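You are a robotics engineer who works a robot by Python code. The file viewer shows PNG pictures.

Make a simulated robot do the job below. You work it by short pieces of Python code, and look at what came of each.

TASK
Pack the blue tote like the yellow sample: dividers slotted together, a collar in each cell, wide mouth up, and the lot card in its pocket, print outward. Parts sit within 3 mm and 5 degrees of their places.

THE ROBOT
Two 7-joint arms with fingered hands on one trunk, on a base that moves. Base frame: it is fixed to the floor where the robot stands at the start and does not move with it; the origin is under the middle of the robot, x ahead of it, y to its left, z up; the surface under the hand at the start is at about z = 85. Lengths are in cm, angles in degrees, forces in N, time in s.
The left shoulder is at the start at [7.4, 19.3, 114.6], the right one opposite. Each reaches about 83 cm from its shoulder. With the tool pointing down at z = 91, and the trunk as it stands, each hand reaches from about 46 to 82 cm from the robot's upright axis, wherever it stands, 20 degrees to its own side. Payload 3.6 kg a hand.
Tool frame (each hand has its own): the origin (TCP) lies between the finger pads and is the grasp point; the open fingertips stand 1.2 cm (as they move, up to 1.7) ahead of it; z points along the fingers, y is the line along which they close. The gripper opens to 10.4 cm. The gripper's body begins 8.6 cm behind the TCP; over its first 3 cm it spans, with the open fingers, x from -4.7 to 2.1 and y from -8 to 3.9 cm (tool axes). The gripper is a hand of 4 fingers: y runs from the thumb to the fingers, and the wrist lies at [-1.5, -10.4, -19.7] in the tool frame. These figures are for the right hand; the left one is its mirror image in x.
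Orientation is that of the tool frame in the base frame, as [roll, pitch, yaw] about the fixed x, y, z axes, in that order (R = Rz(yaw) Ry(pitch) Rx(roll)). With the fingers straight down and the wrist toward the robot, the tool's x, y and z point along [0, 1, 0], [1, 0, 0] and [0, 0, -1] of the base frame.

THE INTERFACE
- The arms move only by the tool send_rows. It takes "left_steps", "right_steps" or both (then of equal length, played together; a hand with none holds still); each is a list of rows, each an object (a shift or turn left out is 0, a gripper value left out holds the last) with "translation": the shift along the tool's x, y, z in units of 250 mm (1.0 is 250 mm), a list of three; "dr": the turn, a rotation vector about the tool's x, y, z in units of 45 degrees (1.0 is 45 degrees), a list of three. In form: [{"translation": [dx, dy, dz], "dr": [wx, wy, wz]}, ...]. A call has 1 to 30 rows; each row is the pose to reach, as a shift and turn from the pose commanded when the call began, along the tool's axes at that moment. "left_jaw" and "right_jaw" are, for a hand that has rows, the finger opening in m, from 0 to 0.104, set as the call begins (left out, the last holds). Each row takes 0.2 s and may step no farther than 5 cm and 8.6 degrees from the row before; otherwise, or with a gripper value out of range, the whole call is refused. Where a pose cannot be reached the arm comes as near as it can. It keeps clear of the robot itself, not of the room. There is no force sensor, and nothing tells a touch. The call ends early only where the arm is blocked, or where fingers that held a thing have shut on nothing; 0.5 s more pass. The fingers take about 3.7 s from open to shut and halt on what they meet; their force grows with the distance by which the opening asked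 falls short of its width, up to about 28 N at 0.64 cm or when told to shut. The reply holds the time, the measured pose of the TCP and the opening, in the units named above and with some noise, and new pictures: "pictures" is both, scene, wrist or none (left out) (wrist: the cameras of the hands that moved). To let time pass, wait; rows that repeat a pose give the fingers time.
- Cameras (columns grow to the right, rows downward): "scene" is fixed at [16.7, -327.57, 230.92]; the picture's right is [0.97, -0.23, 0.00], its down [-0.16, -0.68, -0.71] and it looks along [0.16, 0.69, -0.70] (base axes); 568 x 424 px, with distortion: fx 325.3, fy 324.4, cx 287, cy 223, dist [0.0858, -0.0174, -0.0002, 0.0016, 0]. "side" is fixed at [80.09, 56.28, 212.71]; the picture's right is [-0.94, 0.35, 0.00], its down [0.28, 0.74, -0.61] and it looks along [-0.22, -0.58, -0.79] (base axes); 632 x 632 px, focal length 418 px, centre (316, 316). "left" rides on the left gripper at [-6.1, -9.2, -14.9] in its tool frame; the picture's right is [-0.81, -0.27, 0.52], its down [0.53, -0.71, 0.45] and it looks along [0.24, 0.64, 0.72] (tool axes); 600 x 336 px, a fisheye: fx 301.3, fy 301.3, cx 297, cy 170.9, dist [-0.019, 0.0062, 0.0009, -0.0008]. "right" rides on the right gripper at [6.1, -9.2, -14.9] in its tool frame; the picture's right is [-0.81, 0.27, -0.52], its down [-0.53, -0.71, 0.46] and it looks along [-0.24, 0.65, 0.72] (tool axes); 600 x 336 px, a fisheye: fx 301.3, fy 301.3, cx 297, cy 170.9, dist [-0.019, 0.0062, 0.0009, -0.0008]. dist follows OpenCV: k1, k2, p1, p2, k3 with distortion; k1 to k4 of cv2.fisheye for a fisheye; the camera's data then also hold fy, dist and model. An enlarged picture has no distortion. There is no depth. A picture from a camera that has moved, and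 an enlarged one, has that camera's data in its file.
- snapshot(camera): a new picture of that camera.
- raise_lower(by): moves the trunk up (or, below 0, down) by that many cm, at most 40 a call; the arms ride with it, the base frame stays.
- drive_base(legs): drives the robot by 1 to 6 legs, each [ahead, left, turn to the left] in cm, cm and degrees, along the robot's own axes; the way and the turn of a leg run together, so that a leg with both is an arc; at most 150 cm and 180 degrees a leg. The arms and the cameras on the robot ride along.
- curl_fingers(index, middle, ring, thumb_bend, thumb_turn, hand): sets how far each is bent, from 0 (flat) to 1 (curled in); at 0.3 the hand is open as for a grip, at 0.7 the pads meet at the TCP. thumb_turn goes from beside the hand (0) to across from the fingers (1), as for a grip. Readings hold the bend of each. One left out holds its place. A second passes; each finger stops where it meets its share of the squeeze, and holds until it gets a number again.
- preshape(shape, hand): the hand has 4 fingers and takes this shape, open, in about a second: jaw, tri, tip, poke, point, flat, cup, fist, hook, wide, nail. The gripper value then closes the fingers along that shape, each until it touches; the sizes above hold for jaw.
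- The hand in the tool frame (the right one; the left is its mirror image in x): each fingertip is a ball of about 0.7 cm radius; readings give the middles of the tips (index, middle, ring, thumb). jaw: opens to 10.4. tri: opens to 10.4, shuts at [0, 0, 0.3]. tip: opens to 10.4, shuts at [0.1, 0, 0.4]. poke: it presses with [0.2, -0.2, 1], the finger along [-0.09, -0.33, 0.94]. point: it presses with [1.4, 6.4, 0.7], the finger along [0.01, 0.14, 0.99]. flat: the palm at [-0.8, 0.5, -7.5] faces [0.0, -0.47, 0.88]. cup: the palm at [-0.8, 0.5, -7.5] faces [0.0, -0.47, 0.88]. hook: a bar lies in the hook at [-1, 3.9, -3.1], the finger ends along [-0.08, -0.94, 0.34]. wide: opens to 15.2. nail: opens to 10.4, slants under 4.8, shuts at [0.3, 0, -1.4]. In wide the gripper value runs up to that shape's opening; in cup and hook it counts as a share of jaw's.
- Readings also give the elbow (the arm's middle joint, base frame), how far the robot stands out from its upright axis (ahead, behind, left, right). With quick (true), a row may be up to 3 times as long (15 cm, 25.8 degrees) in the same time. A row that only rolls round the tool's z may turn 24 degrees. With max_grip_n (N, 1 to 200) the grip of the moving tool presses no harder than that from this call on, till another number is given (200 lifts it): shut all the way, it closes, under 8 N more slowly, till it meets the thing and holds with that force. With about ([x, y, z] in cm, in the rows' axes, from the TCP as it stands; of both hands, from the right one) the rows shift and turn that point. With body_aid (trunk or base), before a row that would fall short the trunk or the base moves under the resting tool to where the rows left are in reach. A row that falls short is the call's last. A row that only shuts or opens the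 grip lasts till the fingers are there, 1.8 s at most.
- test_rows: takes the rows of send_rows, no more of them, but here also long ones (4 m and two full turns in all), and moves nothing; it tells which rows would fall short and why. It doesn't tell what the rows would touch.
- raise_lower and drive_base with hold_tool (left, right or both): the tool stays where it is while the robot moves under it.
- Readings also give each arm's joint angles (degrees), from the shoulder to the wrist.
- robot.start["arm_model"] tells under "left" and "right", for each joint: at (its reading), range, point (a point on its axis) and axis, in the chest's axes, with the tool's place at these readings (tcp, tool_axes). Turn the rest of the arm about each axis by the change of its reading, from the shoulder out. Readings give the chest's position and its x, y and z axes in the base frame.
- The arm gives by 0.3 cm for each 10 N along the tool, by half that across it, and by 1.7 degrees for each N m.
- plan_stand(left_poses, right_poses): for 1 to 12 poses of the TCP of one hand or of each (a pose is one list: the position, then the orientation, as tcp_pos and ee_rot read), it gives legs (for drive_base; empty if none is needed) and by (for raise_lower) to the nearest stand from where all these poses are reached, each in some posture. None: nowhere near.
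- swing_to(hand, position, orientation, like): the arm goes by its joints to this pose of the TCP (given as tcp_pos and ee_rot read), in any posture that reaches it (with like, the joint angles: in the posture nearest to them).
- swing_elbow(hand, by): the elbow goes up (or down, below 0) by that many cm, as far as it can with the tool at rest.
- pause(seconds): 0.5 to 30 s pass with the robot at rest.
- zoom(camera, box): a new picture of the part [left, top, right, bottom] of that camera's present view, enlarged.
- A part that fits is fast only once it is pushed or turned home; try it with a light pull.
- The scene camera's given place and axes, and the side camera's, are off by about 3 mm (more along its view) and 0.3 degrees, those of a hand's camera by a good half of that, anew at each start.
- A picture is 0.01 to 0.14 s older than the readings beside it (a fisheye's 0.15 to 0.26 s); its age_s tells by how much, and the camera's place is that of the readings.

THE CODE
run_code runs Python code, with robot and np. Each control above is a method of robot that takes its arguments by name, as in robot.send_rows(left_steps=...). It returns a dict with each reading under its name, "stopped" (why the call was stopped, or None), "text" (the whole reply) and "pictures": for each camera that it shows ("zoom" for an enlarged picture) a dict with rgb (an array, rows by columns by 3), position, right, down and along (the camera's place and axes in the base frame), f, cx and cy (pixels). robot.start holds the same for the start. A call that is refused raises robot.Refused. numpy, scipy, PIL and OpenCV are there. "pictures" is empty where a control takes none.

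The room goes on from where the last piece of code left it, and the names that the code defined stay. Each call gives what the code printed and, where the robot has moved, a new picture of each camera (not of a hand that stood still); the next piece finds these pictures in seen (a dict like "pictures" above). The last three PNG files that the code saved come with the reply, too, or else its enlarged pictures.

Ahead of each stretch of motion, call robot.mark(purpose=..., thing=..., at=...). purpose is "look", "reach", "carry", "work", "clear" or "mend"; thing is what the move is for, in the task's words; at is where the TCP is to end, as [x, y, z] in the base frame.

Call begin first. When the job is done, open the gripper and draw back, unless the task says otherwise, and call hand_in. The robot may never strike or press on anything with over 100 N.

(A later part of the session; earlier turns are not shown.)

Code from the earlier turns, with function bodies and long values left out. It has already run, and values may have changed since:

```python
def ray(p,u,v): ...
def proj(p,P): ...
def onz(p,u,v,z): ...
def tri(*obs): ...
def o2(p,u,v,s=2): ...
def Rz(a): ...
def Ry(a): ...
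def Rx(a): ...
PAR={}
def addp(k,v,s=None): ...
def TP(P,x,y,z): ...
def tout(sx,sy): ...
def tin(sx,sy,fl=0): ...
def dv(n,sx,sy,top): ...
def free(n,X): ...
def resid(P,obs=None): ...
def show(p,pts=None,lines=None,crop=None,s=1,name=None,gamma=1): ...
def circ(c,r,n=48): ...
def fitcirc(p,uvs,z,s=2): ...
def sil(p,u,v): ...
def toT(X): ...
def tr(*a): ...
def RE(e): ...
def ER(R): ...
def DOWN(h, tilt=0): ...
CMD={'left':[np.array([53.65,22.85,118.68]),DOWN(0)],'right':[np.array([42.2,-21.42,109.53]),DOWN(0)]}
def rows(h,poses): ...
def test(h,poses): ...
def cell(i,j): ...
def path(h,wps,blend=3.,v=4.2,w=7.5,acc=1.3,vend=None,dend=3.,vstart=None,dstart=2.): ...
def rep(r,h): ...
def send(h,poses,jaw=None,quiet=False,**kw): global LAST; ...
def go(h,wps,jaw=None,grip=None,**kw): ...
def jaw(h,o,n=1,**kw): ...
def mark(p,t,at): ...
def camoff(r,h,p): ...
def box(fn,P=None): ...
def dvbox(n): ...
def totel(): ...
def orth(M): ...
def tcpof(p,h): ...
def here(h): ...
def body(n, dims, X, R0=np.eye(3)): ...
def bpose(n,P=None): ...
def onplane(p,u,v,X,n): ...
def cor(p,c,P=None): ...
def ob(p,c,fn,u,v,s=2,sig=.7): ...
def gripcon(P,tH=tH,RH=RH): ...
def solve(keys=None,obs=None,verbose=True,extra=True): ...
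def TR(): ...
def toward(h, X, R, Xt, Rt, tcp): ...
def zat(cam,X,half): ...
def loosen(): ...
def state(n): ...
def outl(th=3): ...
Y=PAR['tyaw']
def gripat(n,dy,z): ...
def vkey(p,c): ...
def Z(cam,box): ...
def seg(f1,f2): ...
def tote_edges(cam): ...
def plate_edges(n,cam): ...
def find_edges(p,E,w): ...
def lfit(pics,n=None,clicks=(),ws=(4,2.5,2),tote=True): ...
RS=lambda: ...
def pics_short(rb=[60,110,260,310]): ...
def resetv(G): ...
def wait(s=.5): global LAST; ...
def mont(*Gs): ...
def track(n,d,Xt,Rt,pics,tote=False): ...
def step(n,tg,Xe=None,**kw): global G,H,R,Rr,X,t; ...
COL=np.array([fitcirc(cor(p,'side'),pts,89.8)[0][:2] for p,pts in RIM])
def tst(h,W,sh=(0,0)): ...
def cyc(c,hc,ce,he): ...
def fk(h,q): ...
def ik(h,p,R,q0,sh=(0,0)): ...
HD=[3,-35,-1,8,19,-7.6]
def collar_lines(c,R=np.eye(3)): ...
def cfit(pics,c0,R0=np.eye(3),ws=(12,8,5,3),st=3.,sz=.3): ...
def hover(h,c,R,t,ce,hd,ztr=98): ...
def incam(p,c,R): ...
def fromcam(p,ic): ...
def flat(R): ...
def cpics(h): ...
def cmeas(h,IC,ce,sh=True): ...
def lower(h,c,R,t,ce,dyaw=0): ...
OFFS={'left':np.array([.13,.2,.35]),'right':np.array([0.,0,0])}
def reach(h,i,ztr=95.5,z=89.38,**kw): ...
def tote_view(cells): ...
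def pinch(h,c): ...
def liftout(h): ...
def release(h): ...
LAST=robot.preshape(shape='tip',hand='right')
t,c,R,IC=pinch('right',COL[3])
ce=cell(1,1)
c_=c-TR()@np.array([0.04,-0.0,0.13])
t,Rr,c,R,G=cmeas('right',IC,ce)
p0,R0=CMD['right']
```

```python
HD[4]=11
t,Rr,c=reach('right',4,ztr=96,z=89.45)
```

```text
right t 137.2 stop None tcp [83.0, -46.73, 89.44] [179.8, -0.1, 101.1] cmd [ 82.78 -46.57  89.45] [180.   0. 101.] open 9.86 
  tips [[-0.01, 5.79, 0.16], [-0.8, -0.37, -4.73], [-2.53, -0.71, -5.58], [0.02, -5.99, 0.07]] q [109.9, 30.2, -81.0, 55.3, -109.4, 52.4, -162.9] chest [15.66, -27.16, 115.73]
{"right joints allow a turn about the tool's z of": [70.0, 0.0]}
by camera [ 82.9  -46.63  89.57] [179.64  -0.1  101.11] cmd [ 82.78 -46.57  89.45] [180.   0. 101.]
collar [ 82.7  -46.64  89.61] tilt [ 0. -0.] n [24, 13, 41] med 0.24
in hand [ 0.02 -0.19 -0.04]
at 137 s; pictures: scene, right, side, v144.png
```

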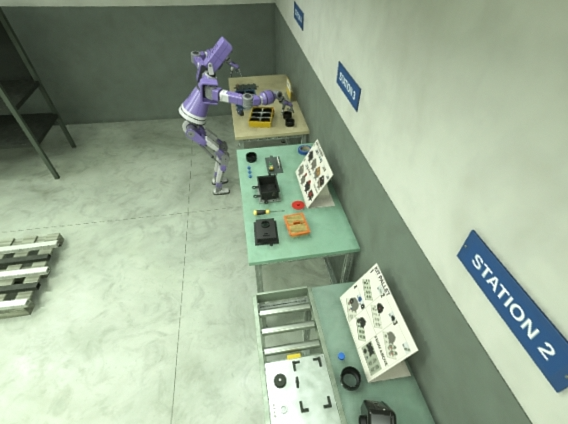

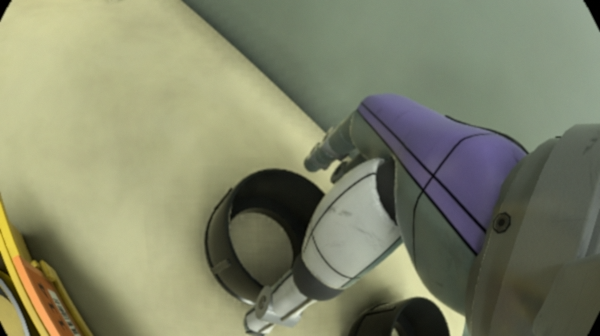

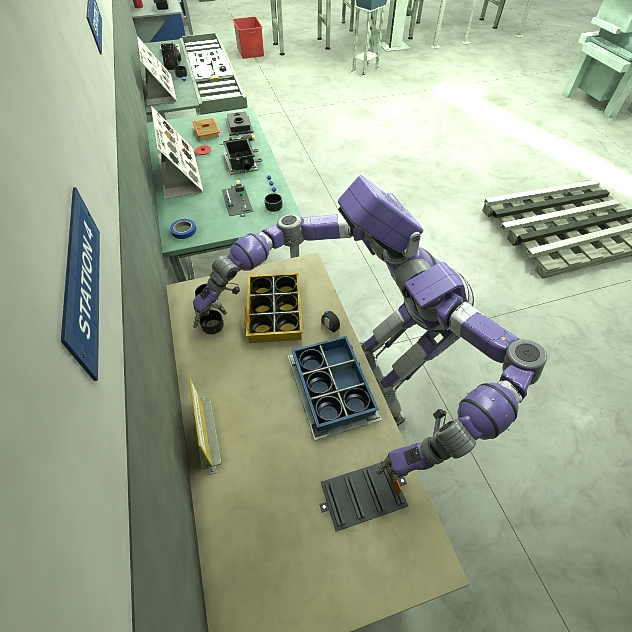

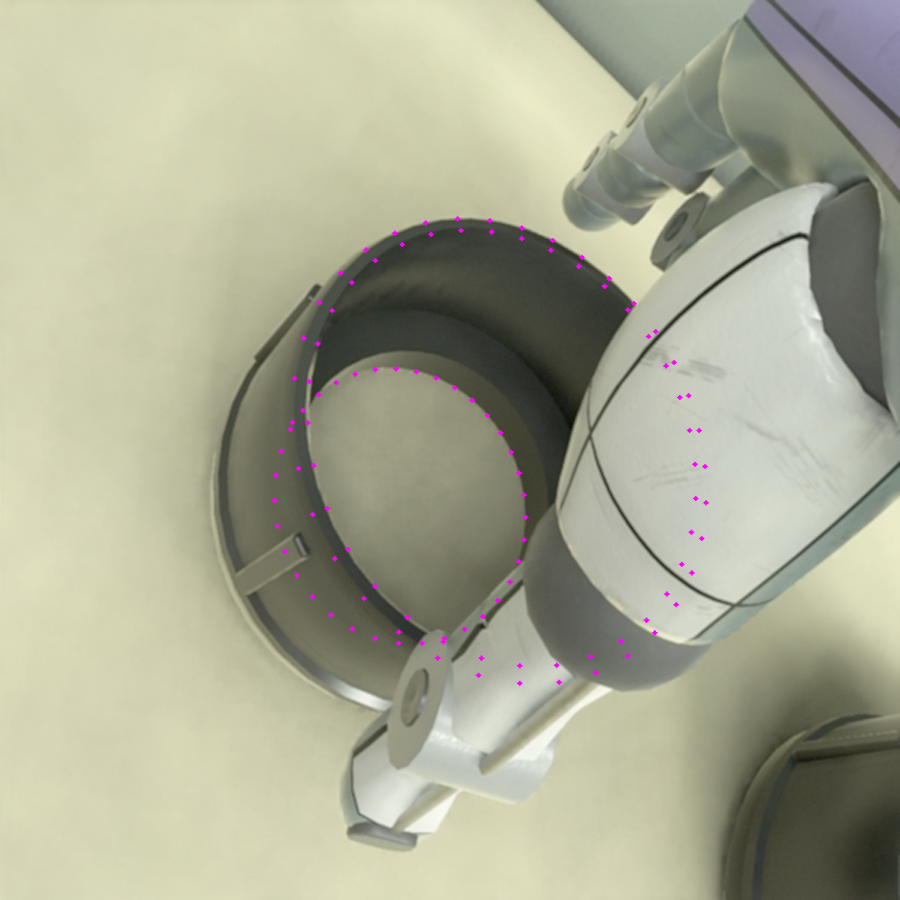

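```python
t,c,R,IC=pinch('right',COL[4])
tp=np.array(LAST['right_fingertips']);dep=tp[[0,3],2]+(c[2]-t[2]);print('tip depth',dep)
assert dep.min()>.3
ce=cell(-1,0);cb=ce+(TR()@[.09,.09,0])[:2]
mark('carry','collar',[*ce,90.3])
hover('right',c+[0,0,.2],R,t,cb,Y+45,ztr=99)
t,Rr,c,R,G=cmeas('right',IC,ce)
```

```text
right t 138.7 stop None tcp [83.0, -46.73, 89.44] [179.8, -0.1, 101.1] cmd [ 82.78 -46.57  89.45] [180.   0. 101.] open 8.3 
  tips [[0.09, 4.77, 0.43], [-0.84, -0.47, -5.28], [-2.56, -0.71, -6.08], [0.0, -4.74, 0.39]] q [109.9, 30.2, -81.0, 55.3, -109.4, 52.4, -162.8] chest [15.66, -27.15, 115.73]
{"right joints allow a turn about the tool's z of": [70.0, 0.0]}
by camera [ 82.9  -46.63  89.58] [179.64  -0.1  101.09] cmd [ 82.78 -46.57  89.45] [180.   0. 101.]
collar [ 83.04 -46.59  89.79] tilt [ 0.12 -0.1 ] n [26, 14, 39] med 0.21
in hand [ 0.01  0.15 -0.22]
sep 9.51
tip depth [0.65 0.61]
right t 143.7 stop None tcp [45.21, -6.31, 95.89] [-179.9, 0.2, 131.4] cmd [45.18 -6.07 95.86] [-179.88    0.1   131.32] open 8.0 
  tips [[0.09, 4.77, 0.43], [-0.85, -0.17, -5.86], [-2.53, -0.44, -6.53], [0.0, -4.74, 0.39]] q [122.2, -3.8, -90.2, 112.0, -123.7, 79.8, -101.8] chest [15.6, -27.1, 115.73]
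{"right joints allow a turn about the tool's z of": [50.0, -50.0]}
by camera [45.23 -6.23 95.86] [-179.86    0.17  131.26] cmd [45.18 -6.07 95.86] [-179.88    0.1   131.32]
by readings [ 0.03 -0.02  5.08]
rms 1.0376422421548515 max 3.269714977445421 12
rms 0.19796043326578514 max 1.5255588500627681 11
rms 0.17908490024648227 max 1.2400926093478408 9
13 edges; tote [50.03, -6.41, -3.58]
to cell: top [-0.15  0.19  5.12] bottom [-0.17  0.17  0.4 ]
at 144 s; pictures: scene, right, side, v145.png, v146.png
```

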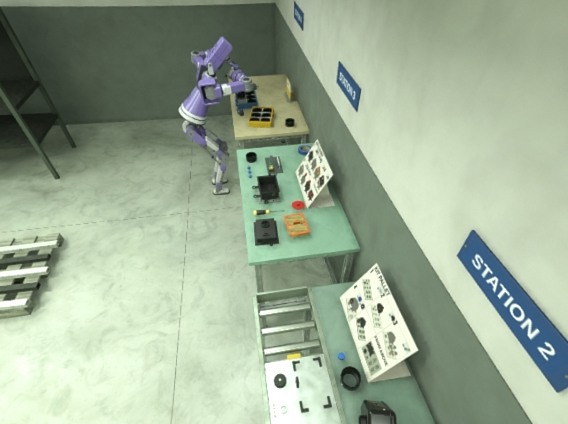

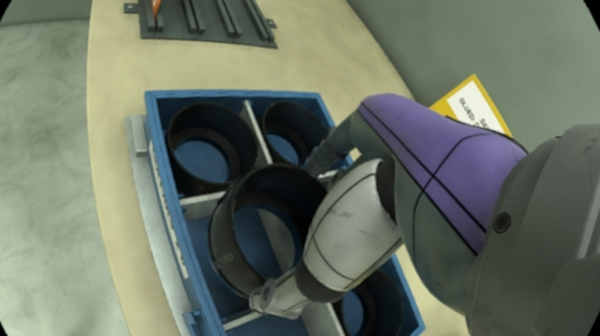

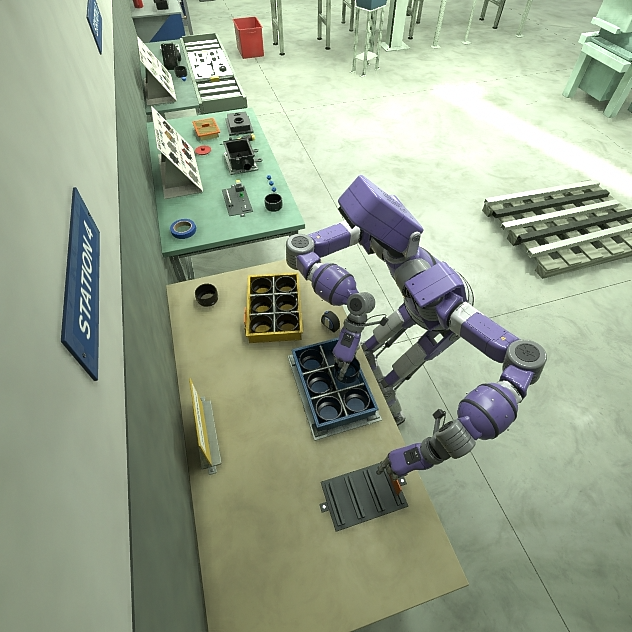

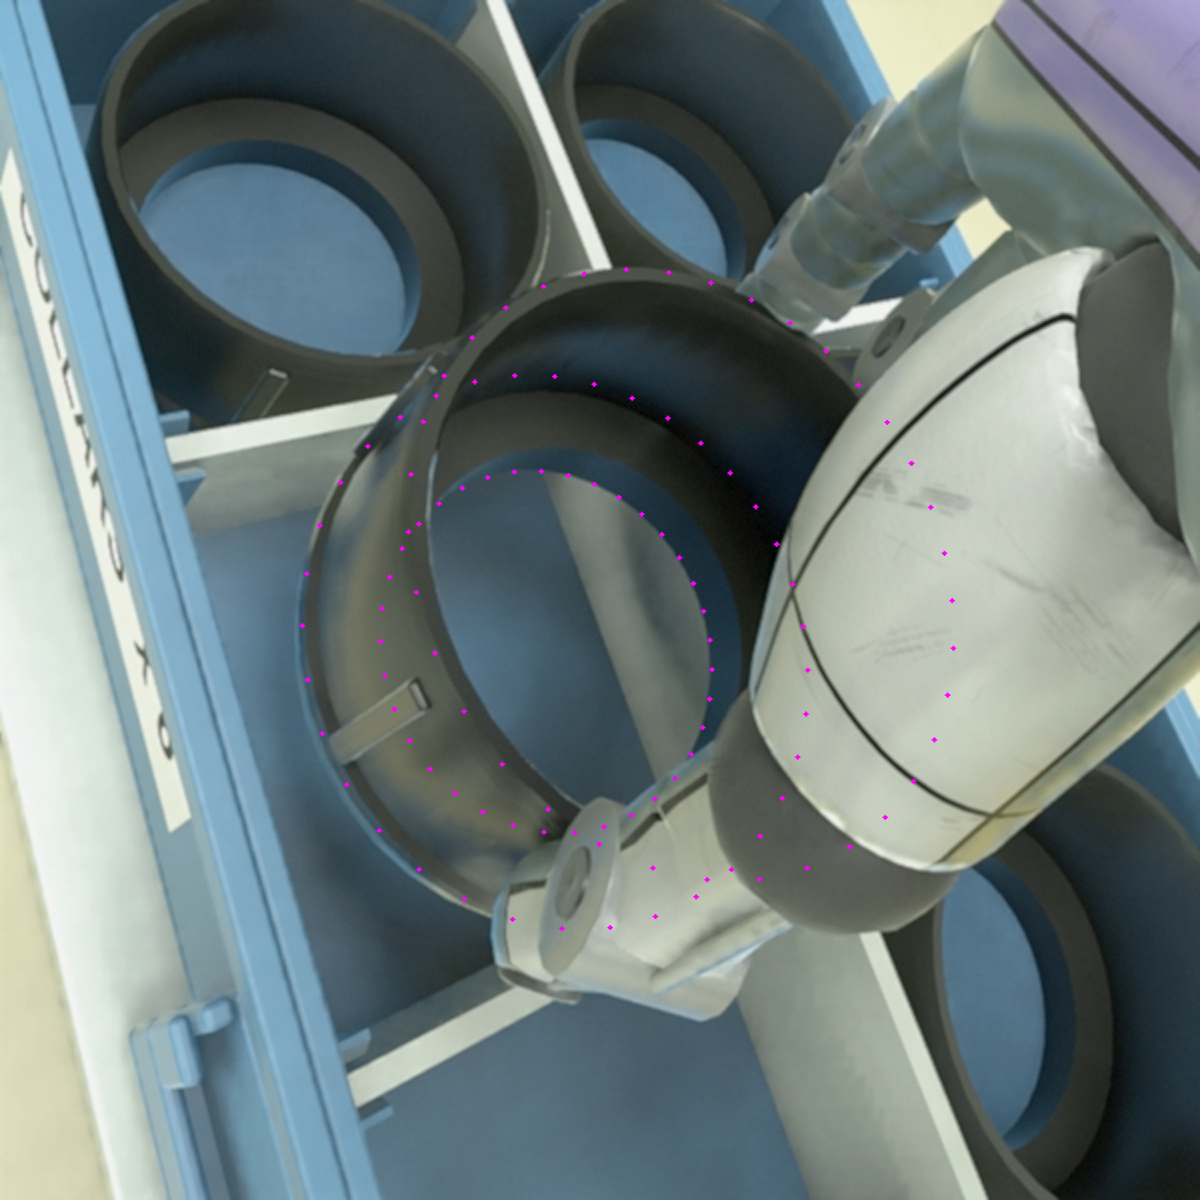

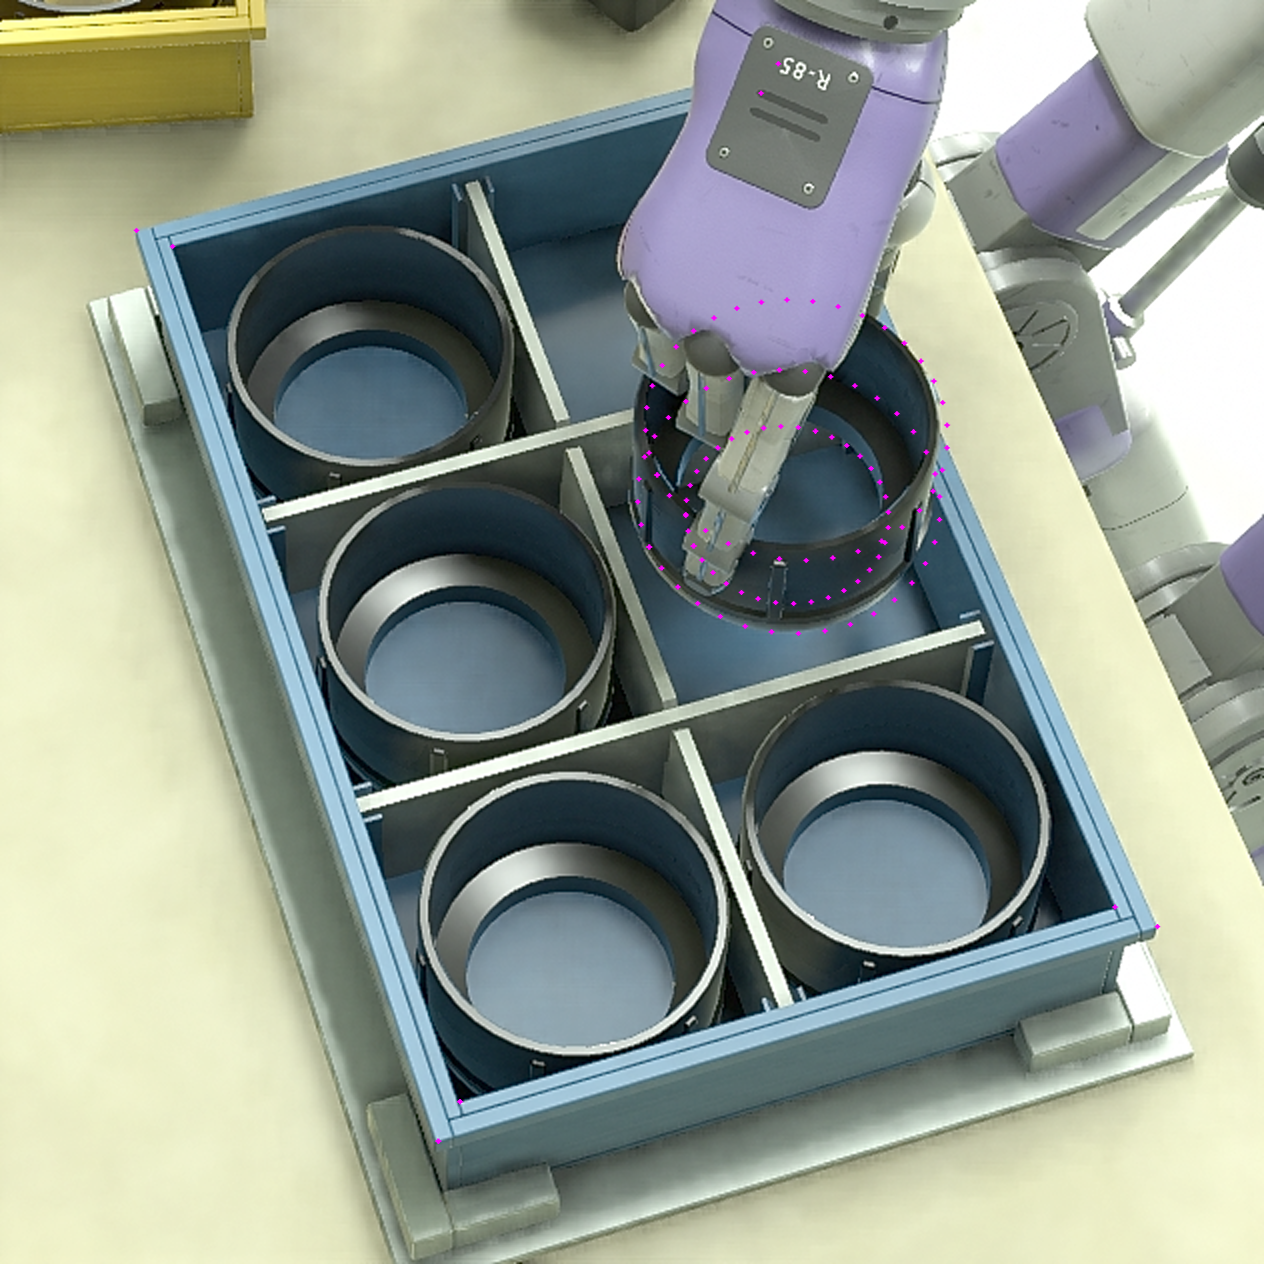

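```python
t,Rr,c,R,G=cmeas('right',IC,ce,sh=False)
print([p.get('age_s') for p in G])
def dense(L,n=12):
    return [np.linspace(l[0],l[-1],n) for l in L]
for p in (G[1],G[2]): show(cor(p,p['cam']),pts=np.concatenate(collar_lines(c,R)[::2]+collar_lines(c,R)[3:]+[np.linspace(TP(PAR,*a,0),TP(PAR,*b,0),20) for a,b in [((-9.26,-14.03),(-9.26,14.03)),((-9.26,14.03),(9.26,14.03)),((9.26,14.03),(9.26,-14.03)),((0,-14.03),(0,14.03)),((-9.26,4.73),(9.26,4.73)),((-9.26,-4.73),(9.26,-4.73)),((-10.13,-14.03),(-10.13,14.03))]]),s=2,gamma=.7)
```

```text
by camera [45.23 -6.23 95.86] [-179.86    0.17  131.26] cmd [45.18 -6.07 95.86] [-179.88    0.1   131.32]
by readings [-0.15  0.19  5.12]
rms 0.6377575747157103 max 3.8575283446074433 11
rms 0.1806907149017117 max 1.258483962208602 11
rms 0.1787291650724069 max 1.2592450356449894 5
13 edges; tote [50.03, -6.41, -3.57]
to cell: top [-0.15  0.19  5.12] bottom [-0.17  0.17  0.4 ]
[0.245, 0.245, 0.12]
at 144 s; pictures: v147.png, v148.png
```

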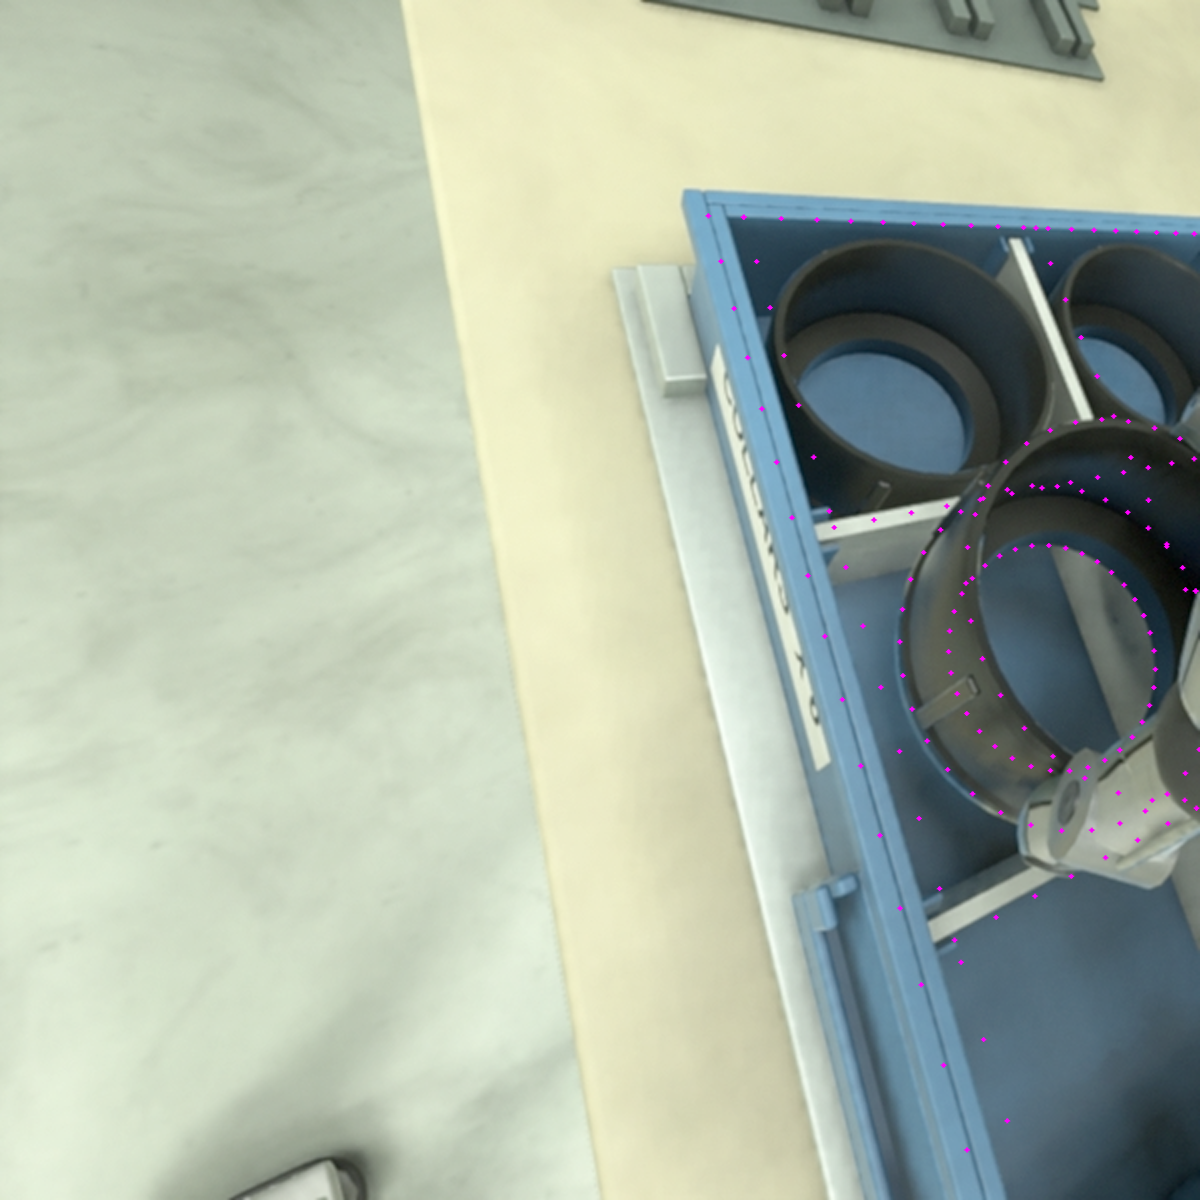

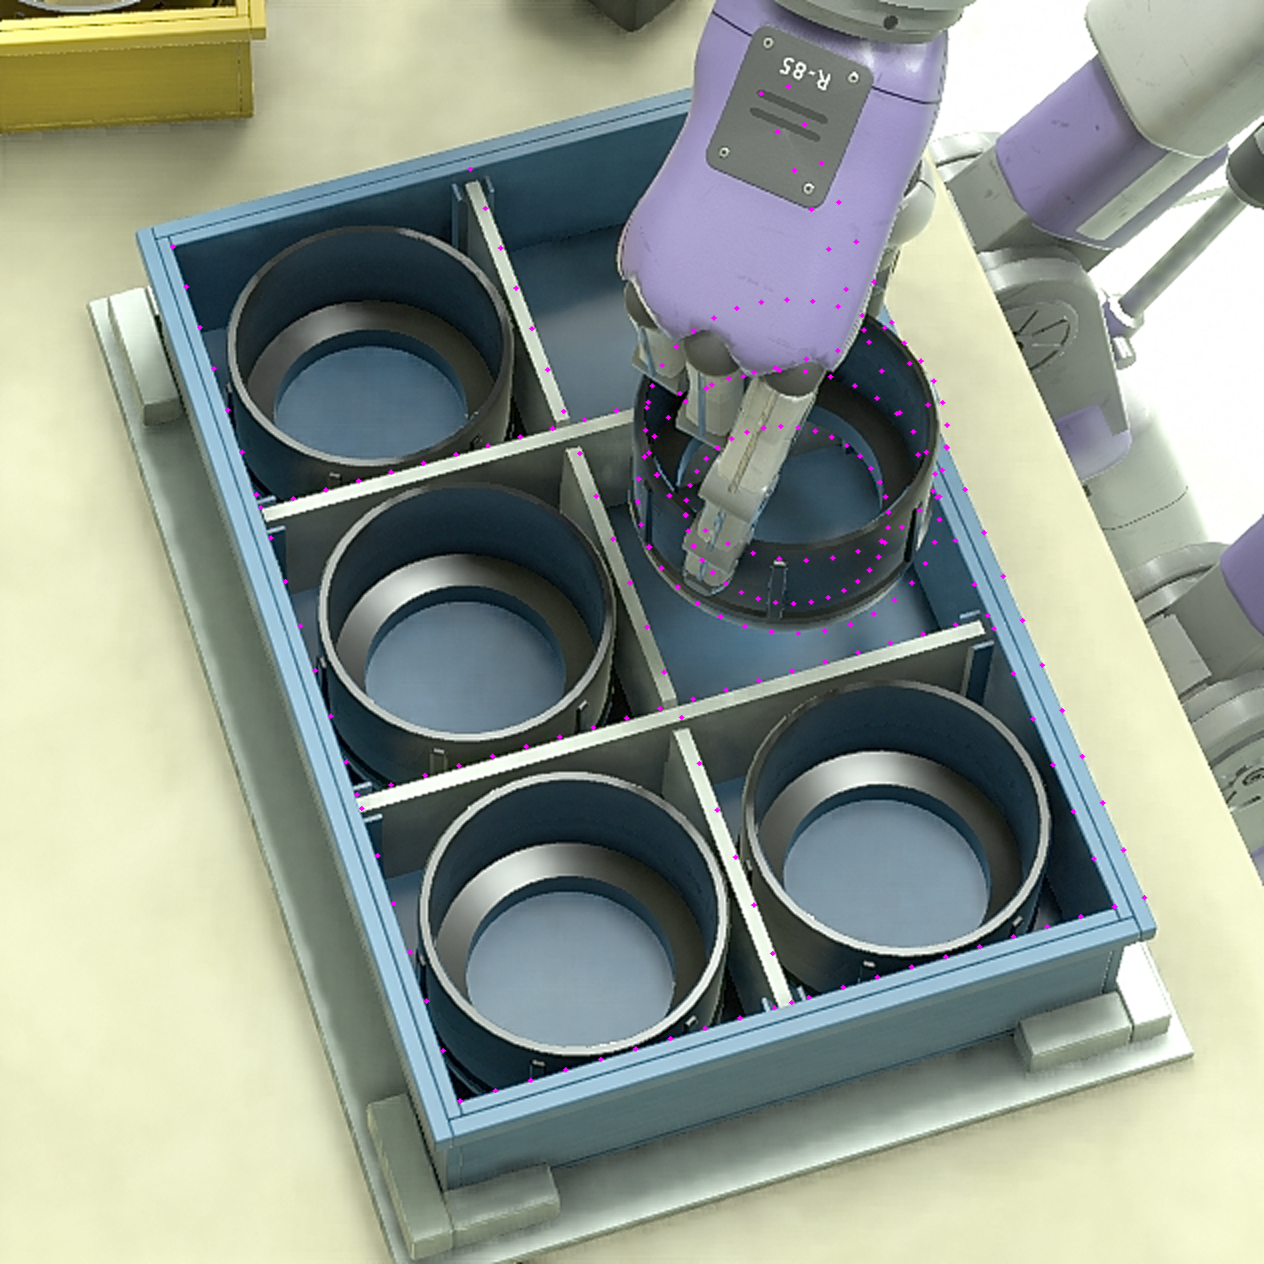

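```python
wait()
def toteg(n=20): return [np.linspace(TP(PAR,*a,z),TP(PAR,*b,z),n) for a,b,z in [((-9.26,-14.03),(-9.26,14.03),0),((-9.26,14.03),(9.26,14.03),0),((9.26,14.03),(9.26,-14.03),0),((-9.26,-14.03),(9.26,-14.03),0),((0,-14.03),(0,14.03),-.25),((-9.26,4.73),(9.26,4.73),-.25),((-9.26,-4.73),(9.26,-4.73),-.25),((-10.13,-14.03),(-10.13,14.03),0)]]
t,Rr,c,R,G=cmeas('right',IC,ce,sh=False)
for p in (G[1],G[2]): show(cor(p,p['cam']),pts=np.concatenate(collar_lines(c,R)[:1]+collar_lines(c,R)[3:]+toteg()),s=2,gamma=.7)
```

```text
by camera [45.23 -6.25 95.87] [-179.87    0.14  131.27] cmd [45.18 -6.07 95.86] [-179.88    0.1   131.32]
by readings [ 0.03 -0.04  5.1 ]
rms 0.6107315275539902 max 4.073220935850974 10
rms 0.1412543053282721 max 0.6932232972103693 9
rms 0.143153558238204 max 0.6777875879330184 5
15 edges; tote [50.03, -6.4, -3.58]
to cell: top [ 0.14 -0.01  5.13] bottom [ 0.13 -0.04  0.41]
at 144 s; pictures: scene, side, v149.png, v150.png
```

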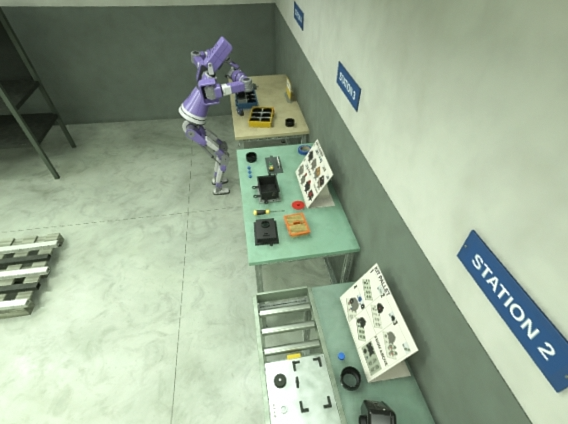

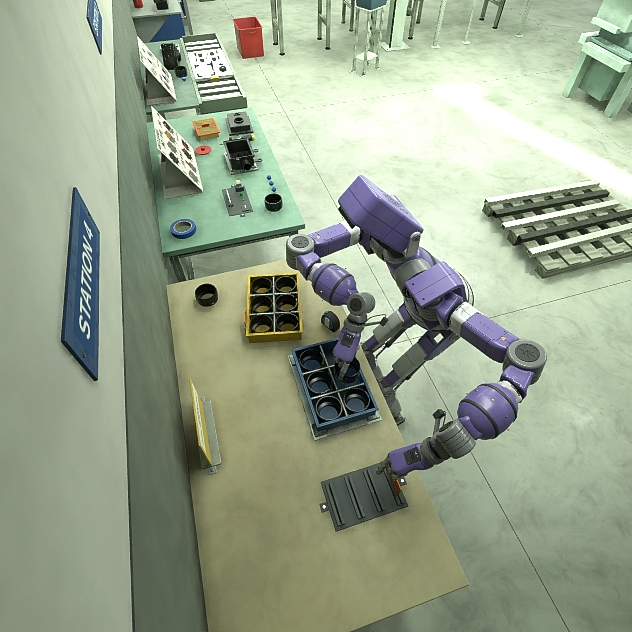

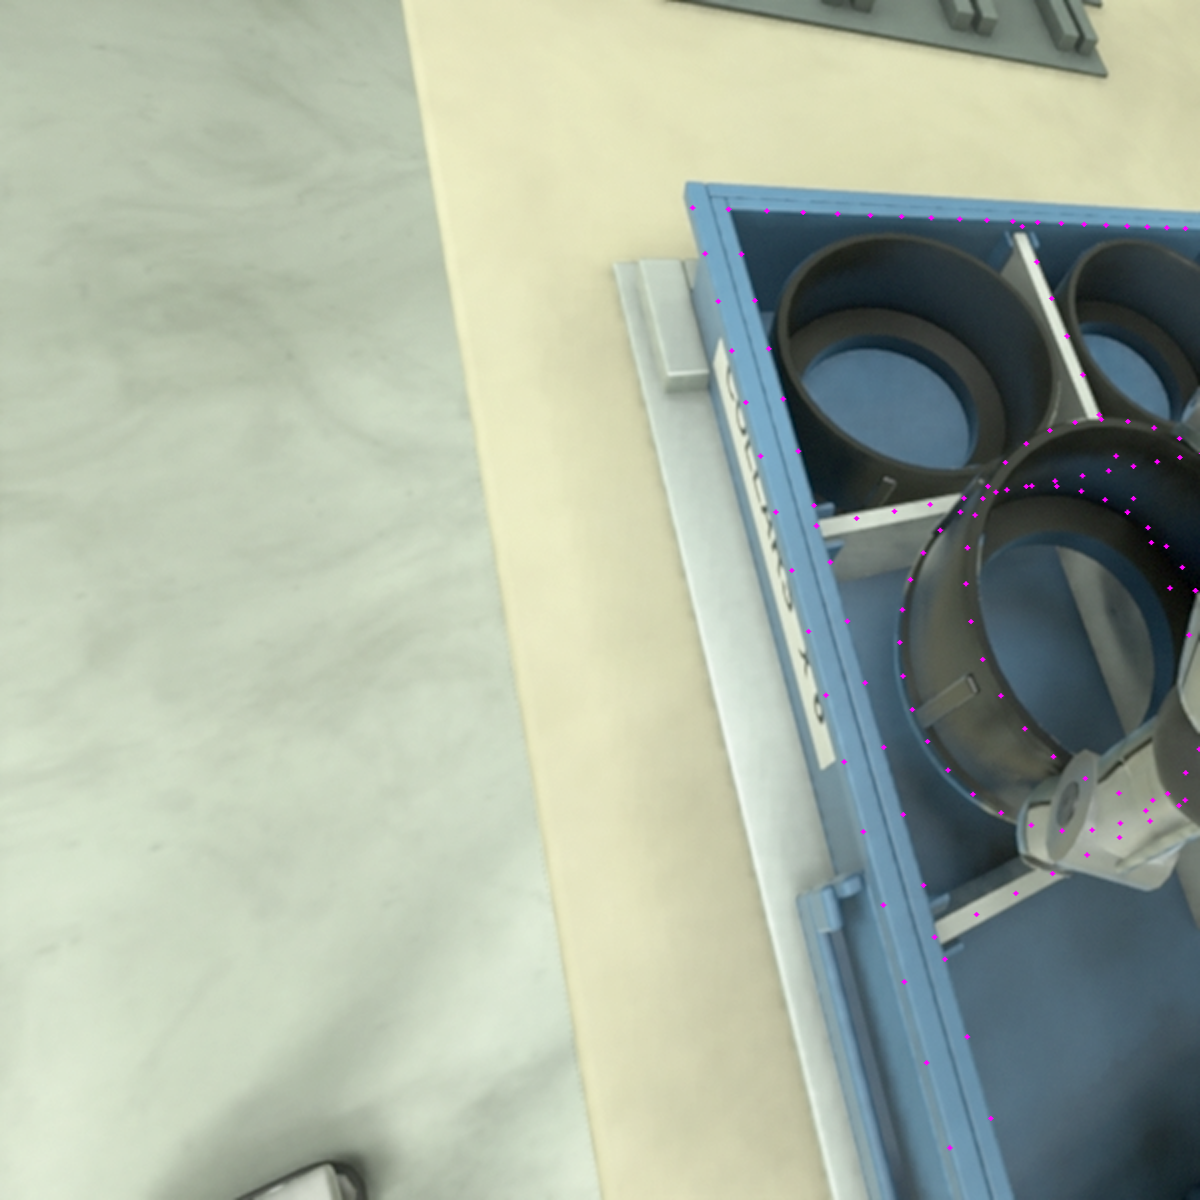

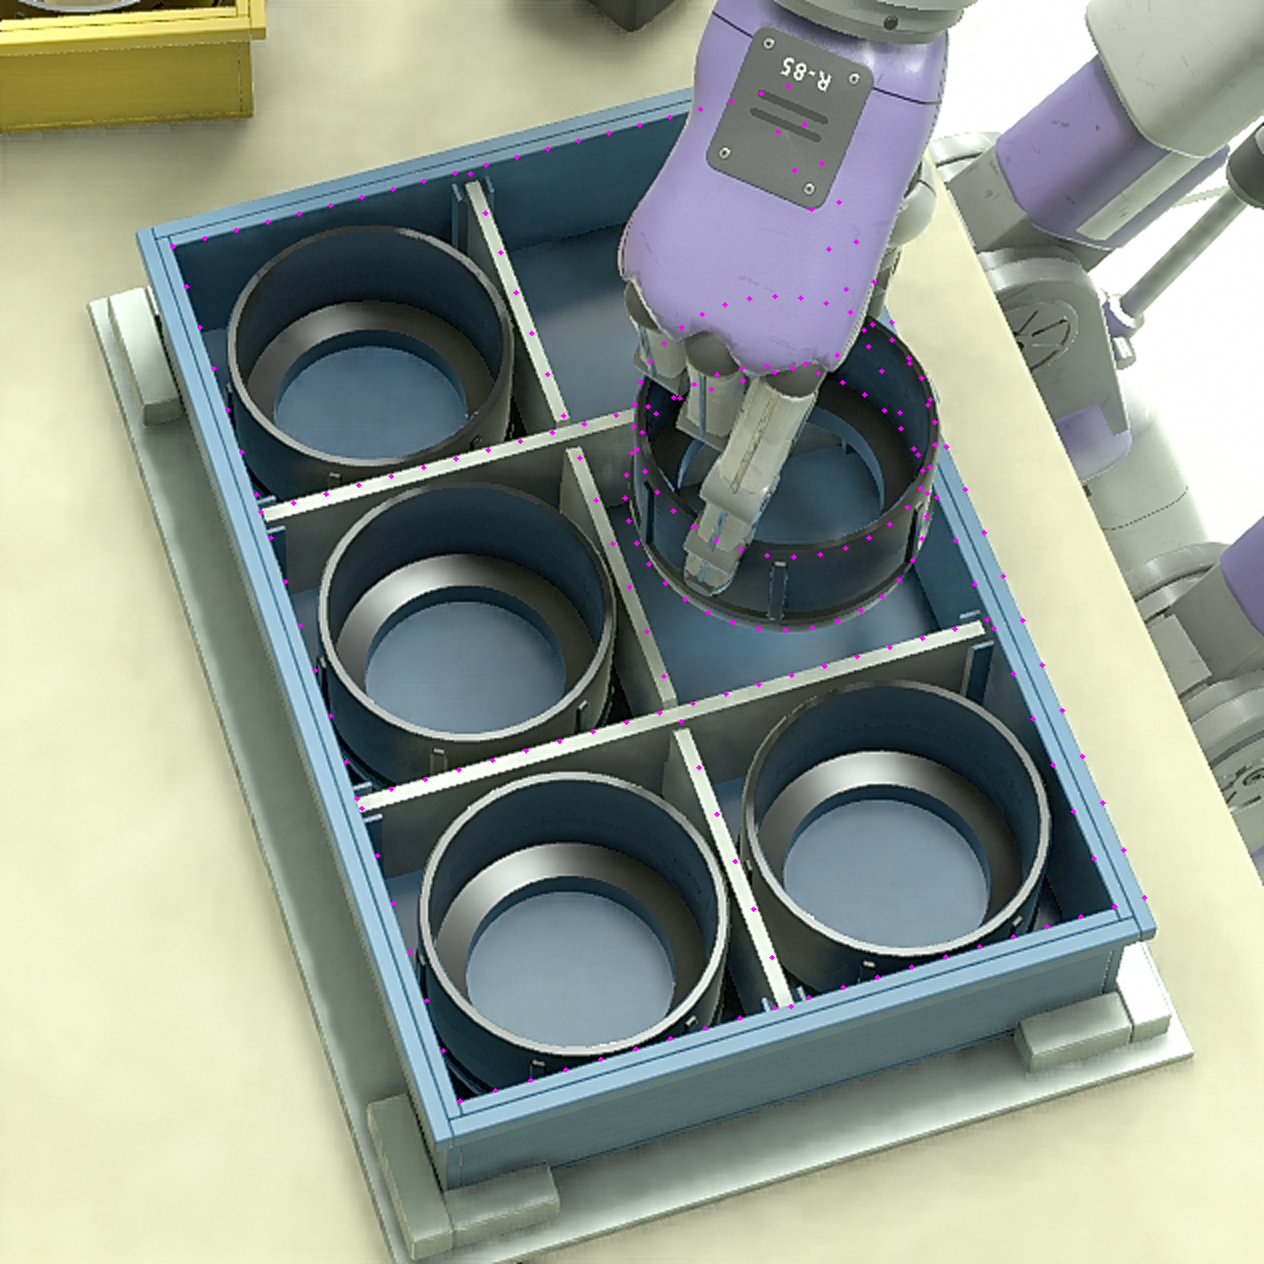

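```python
p0,R0=CMD['right'];d=TR()@np.array([.03,.13,0])
go('right',[(p0+d+[0,0,-.4],R0),(p0+d+[0,0,-5.66],R0)],v=1.0,w=4,acc=.6,vend=.4,dend=1.4,blend=.2)
t,Rr,c,R,G=cmeas('right',IC,ce,sh=False)
for p in (G[0],G[2]): show(cor(p,p['cam']),pts=np.concatenate(collar_lines([*ce,PAR['tz']-.35])[:1]+toteg()),s=2,gamma=.7)
```

```text
right t 146.7 stop None tcp [45.32, -6.09, 90.33] [-180.0, 0.2, 131.4] cmd [45.22 -5.94 90.2 ] [-179.88    0.1   131.32] open 7.99 
  tips [[0.09, 4.77, 0.43], [-0.85, -0.17, -5.86], [-2.53, -0.44, -6.53], [0.0, -4.74, 0.39]] q [110.7, -3.9, -92.6, 110.9, -134.7, 81.4, -104.1] chest [15.76, -27.19, 115.77]
{"right joints allow a turn about the tool's z of": [60.0, -50.0]}
by camera [45.41 -6.14 90.34] [-179.9     0.24  131.36] cmd [45.22 -5.94 90.2 ] [-179.88    0.1   131.32]
by readings [ 0.2   0.09 -0.43]
rms 0.1422139976157347 max 0.45159521786592977 13
rms 0.13948457471435302 max 0.5635847792625546 7
rms 0.13843781546621897 max 0.4700164443857775 7
13 edges; tote [50.03, -6.4, -3.59]
to cell: top [ 0.14  0.12 -0.44] bottom [ 0.14  0.09 -5.16]
at 147 s; pictures: scene, right, side, v151.png, v152.png
```

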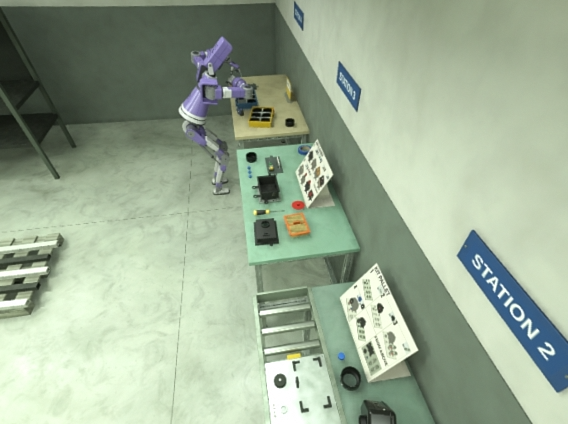

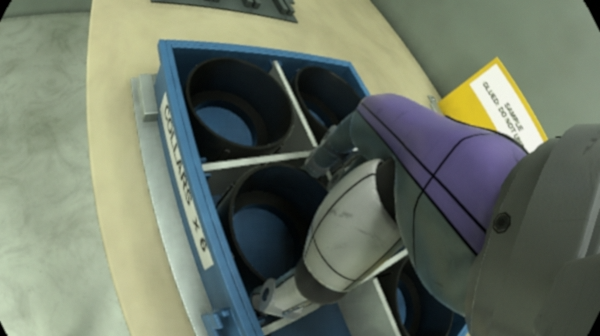

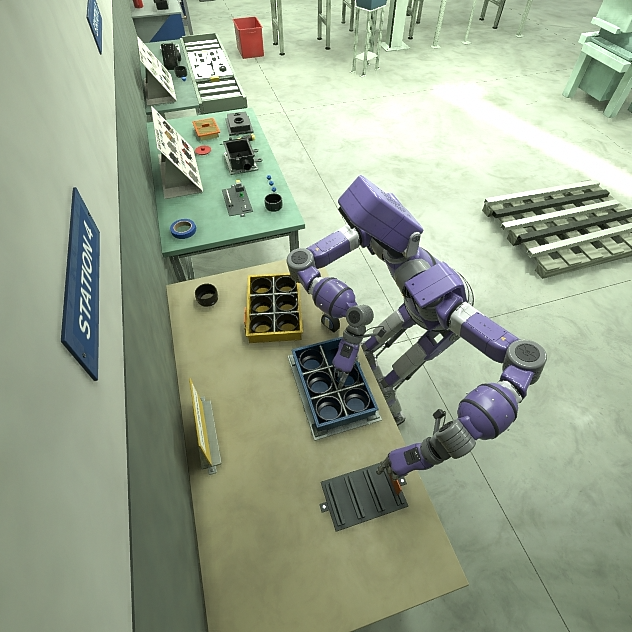

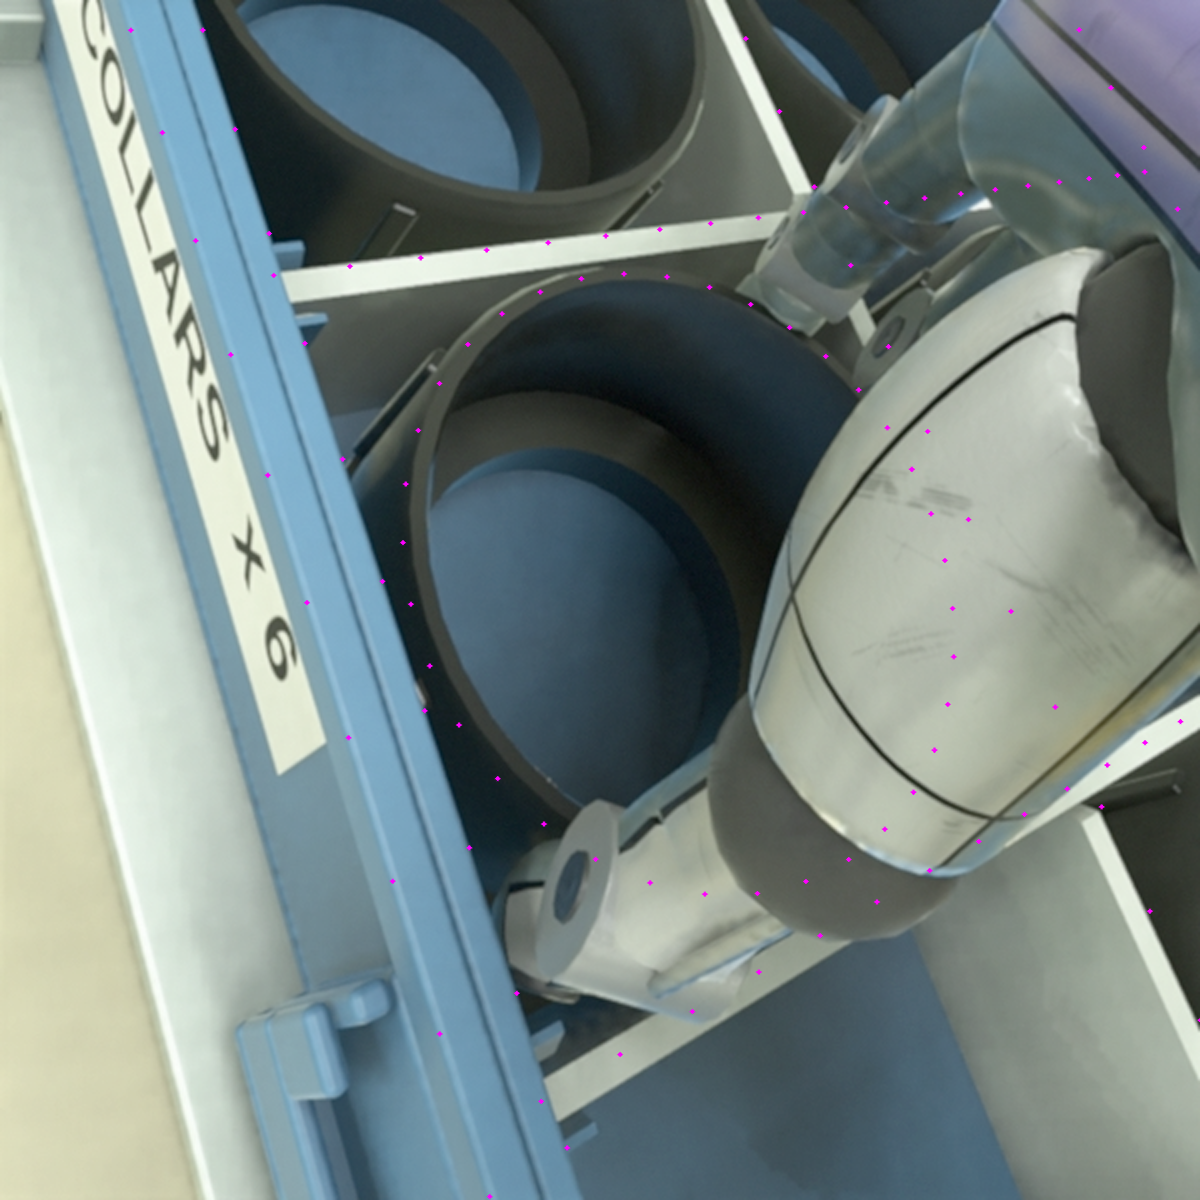

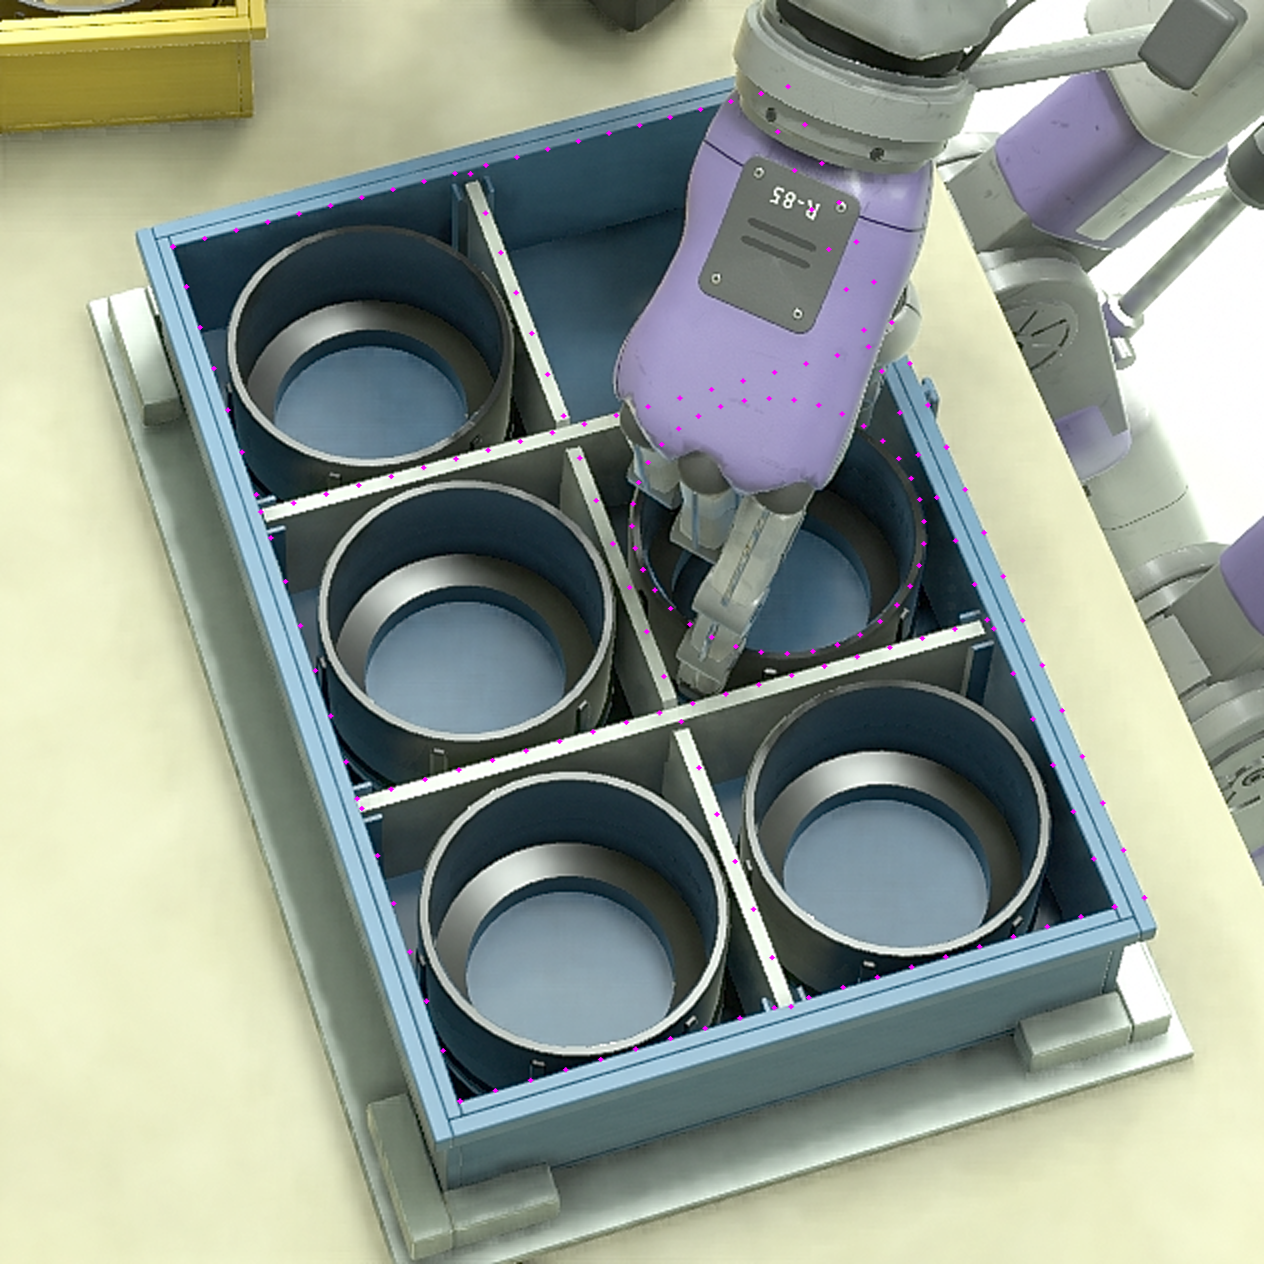

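```python
release('right')
p=tote_view([(1,-1),(1,0),(-1,1),(1,1),(-1,0)])
p0,R0=CMD['right'];g=np.array([*COL[5],89.4]);R_=DOWN(HD[5]);cc=(-1,-1)
s=tst('right',[([*p0[:2],96.5],R0),(g+[0,0,7],R_),(g,R_),(g+[0,0,9],R_),([*cell(*cc),99],DOWN(Y+45)),([*cell(*cc),90],DOWN(Y+45))]);print(s)
```

```text
right t 147.3 stop None tcp [45.32, -6.1, 90.32] [-180.0, 0.2, 131.4] cmd [45.22 -5.94 90.2 ] [-179.88    0.1   131.32] open 8.2 
  tips [[-0.04, 5.06, 0.36], [-0.85, -0.17, -5.86], [-2.53, -0.44, -6.53], [-0.04, -4.97, 0.35]] q [110.7, -3.9, -92.6, 110.9, -134.7, 81.4, -104.1] chest [15.76, -27.19, 115.77]
{"right joints allow a turn about the tool's z of": [60.0, -50.0]}
sep 9.51 10.03
right t 148.8 stop None tcp [45.19, -5.95, 91.89] [-179.9, 0.2, 131.4] cmd [45.22 -5.94 91.9 ] [-179.88    0.1   131.32] open 8.21 
  tips [[0.07, 4.79, 0.4], [-0.76, -0.23, -5.15], [-2.59, -0.69, -5.84], [-0.02, -4.97, 0.3]] q [112.3, -4.3, -90.7, 111.2, -132.5, 82.6, -104.5] chest [15.76, -27.2, 115.77]
{"right joints allow a turn about the tool's z of": [50.0, -50.0]}
rms 0.1654066950192784 max 0.5069667372311409 11
rms 0.16483708978198383 max 0.5181118624185643 3
8 edges; tote [50.03, -6.4, -3.59]
every row is in reach
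at 149 s; pictures: scene, right, side, v153.png
```

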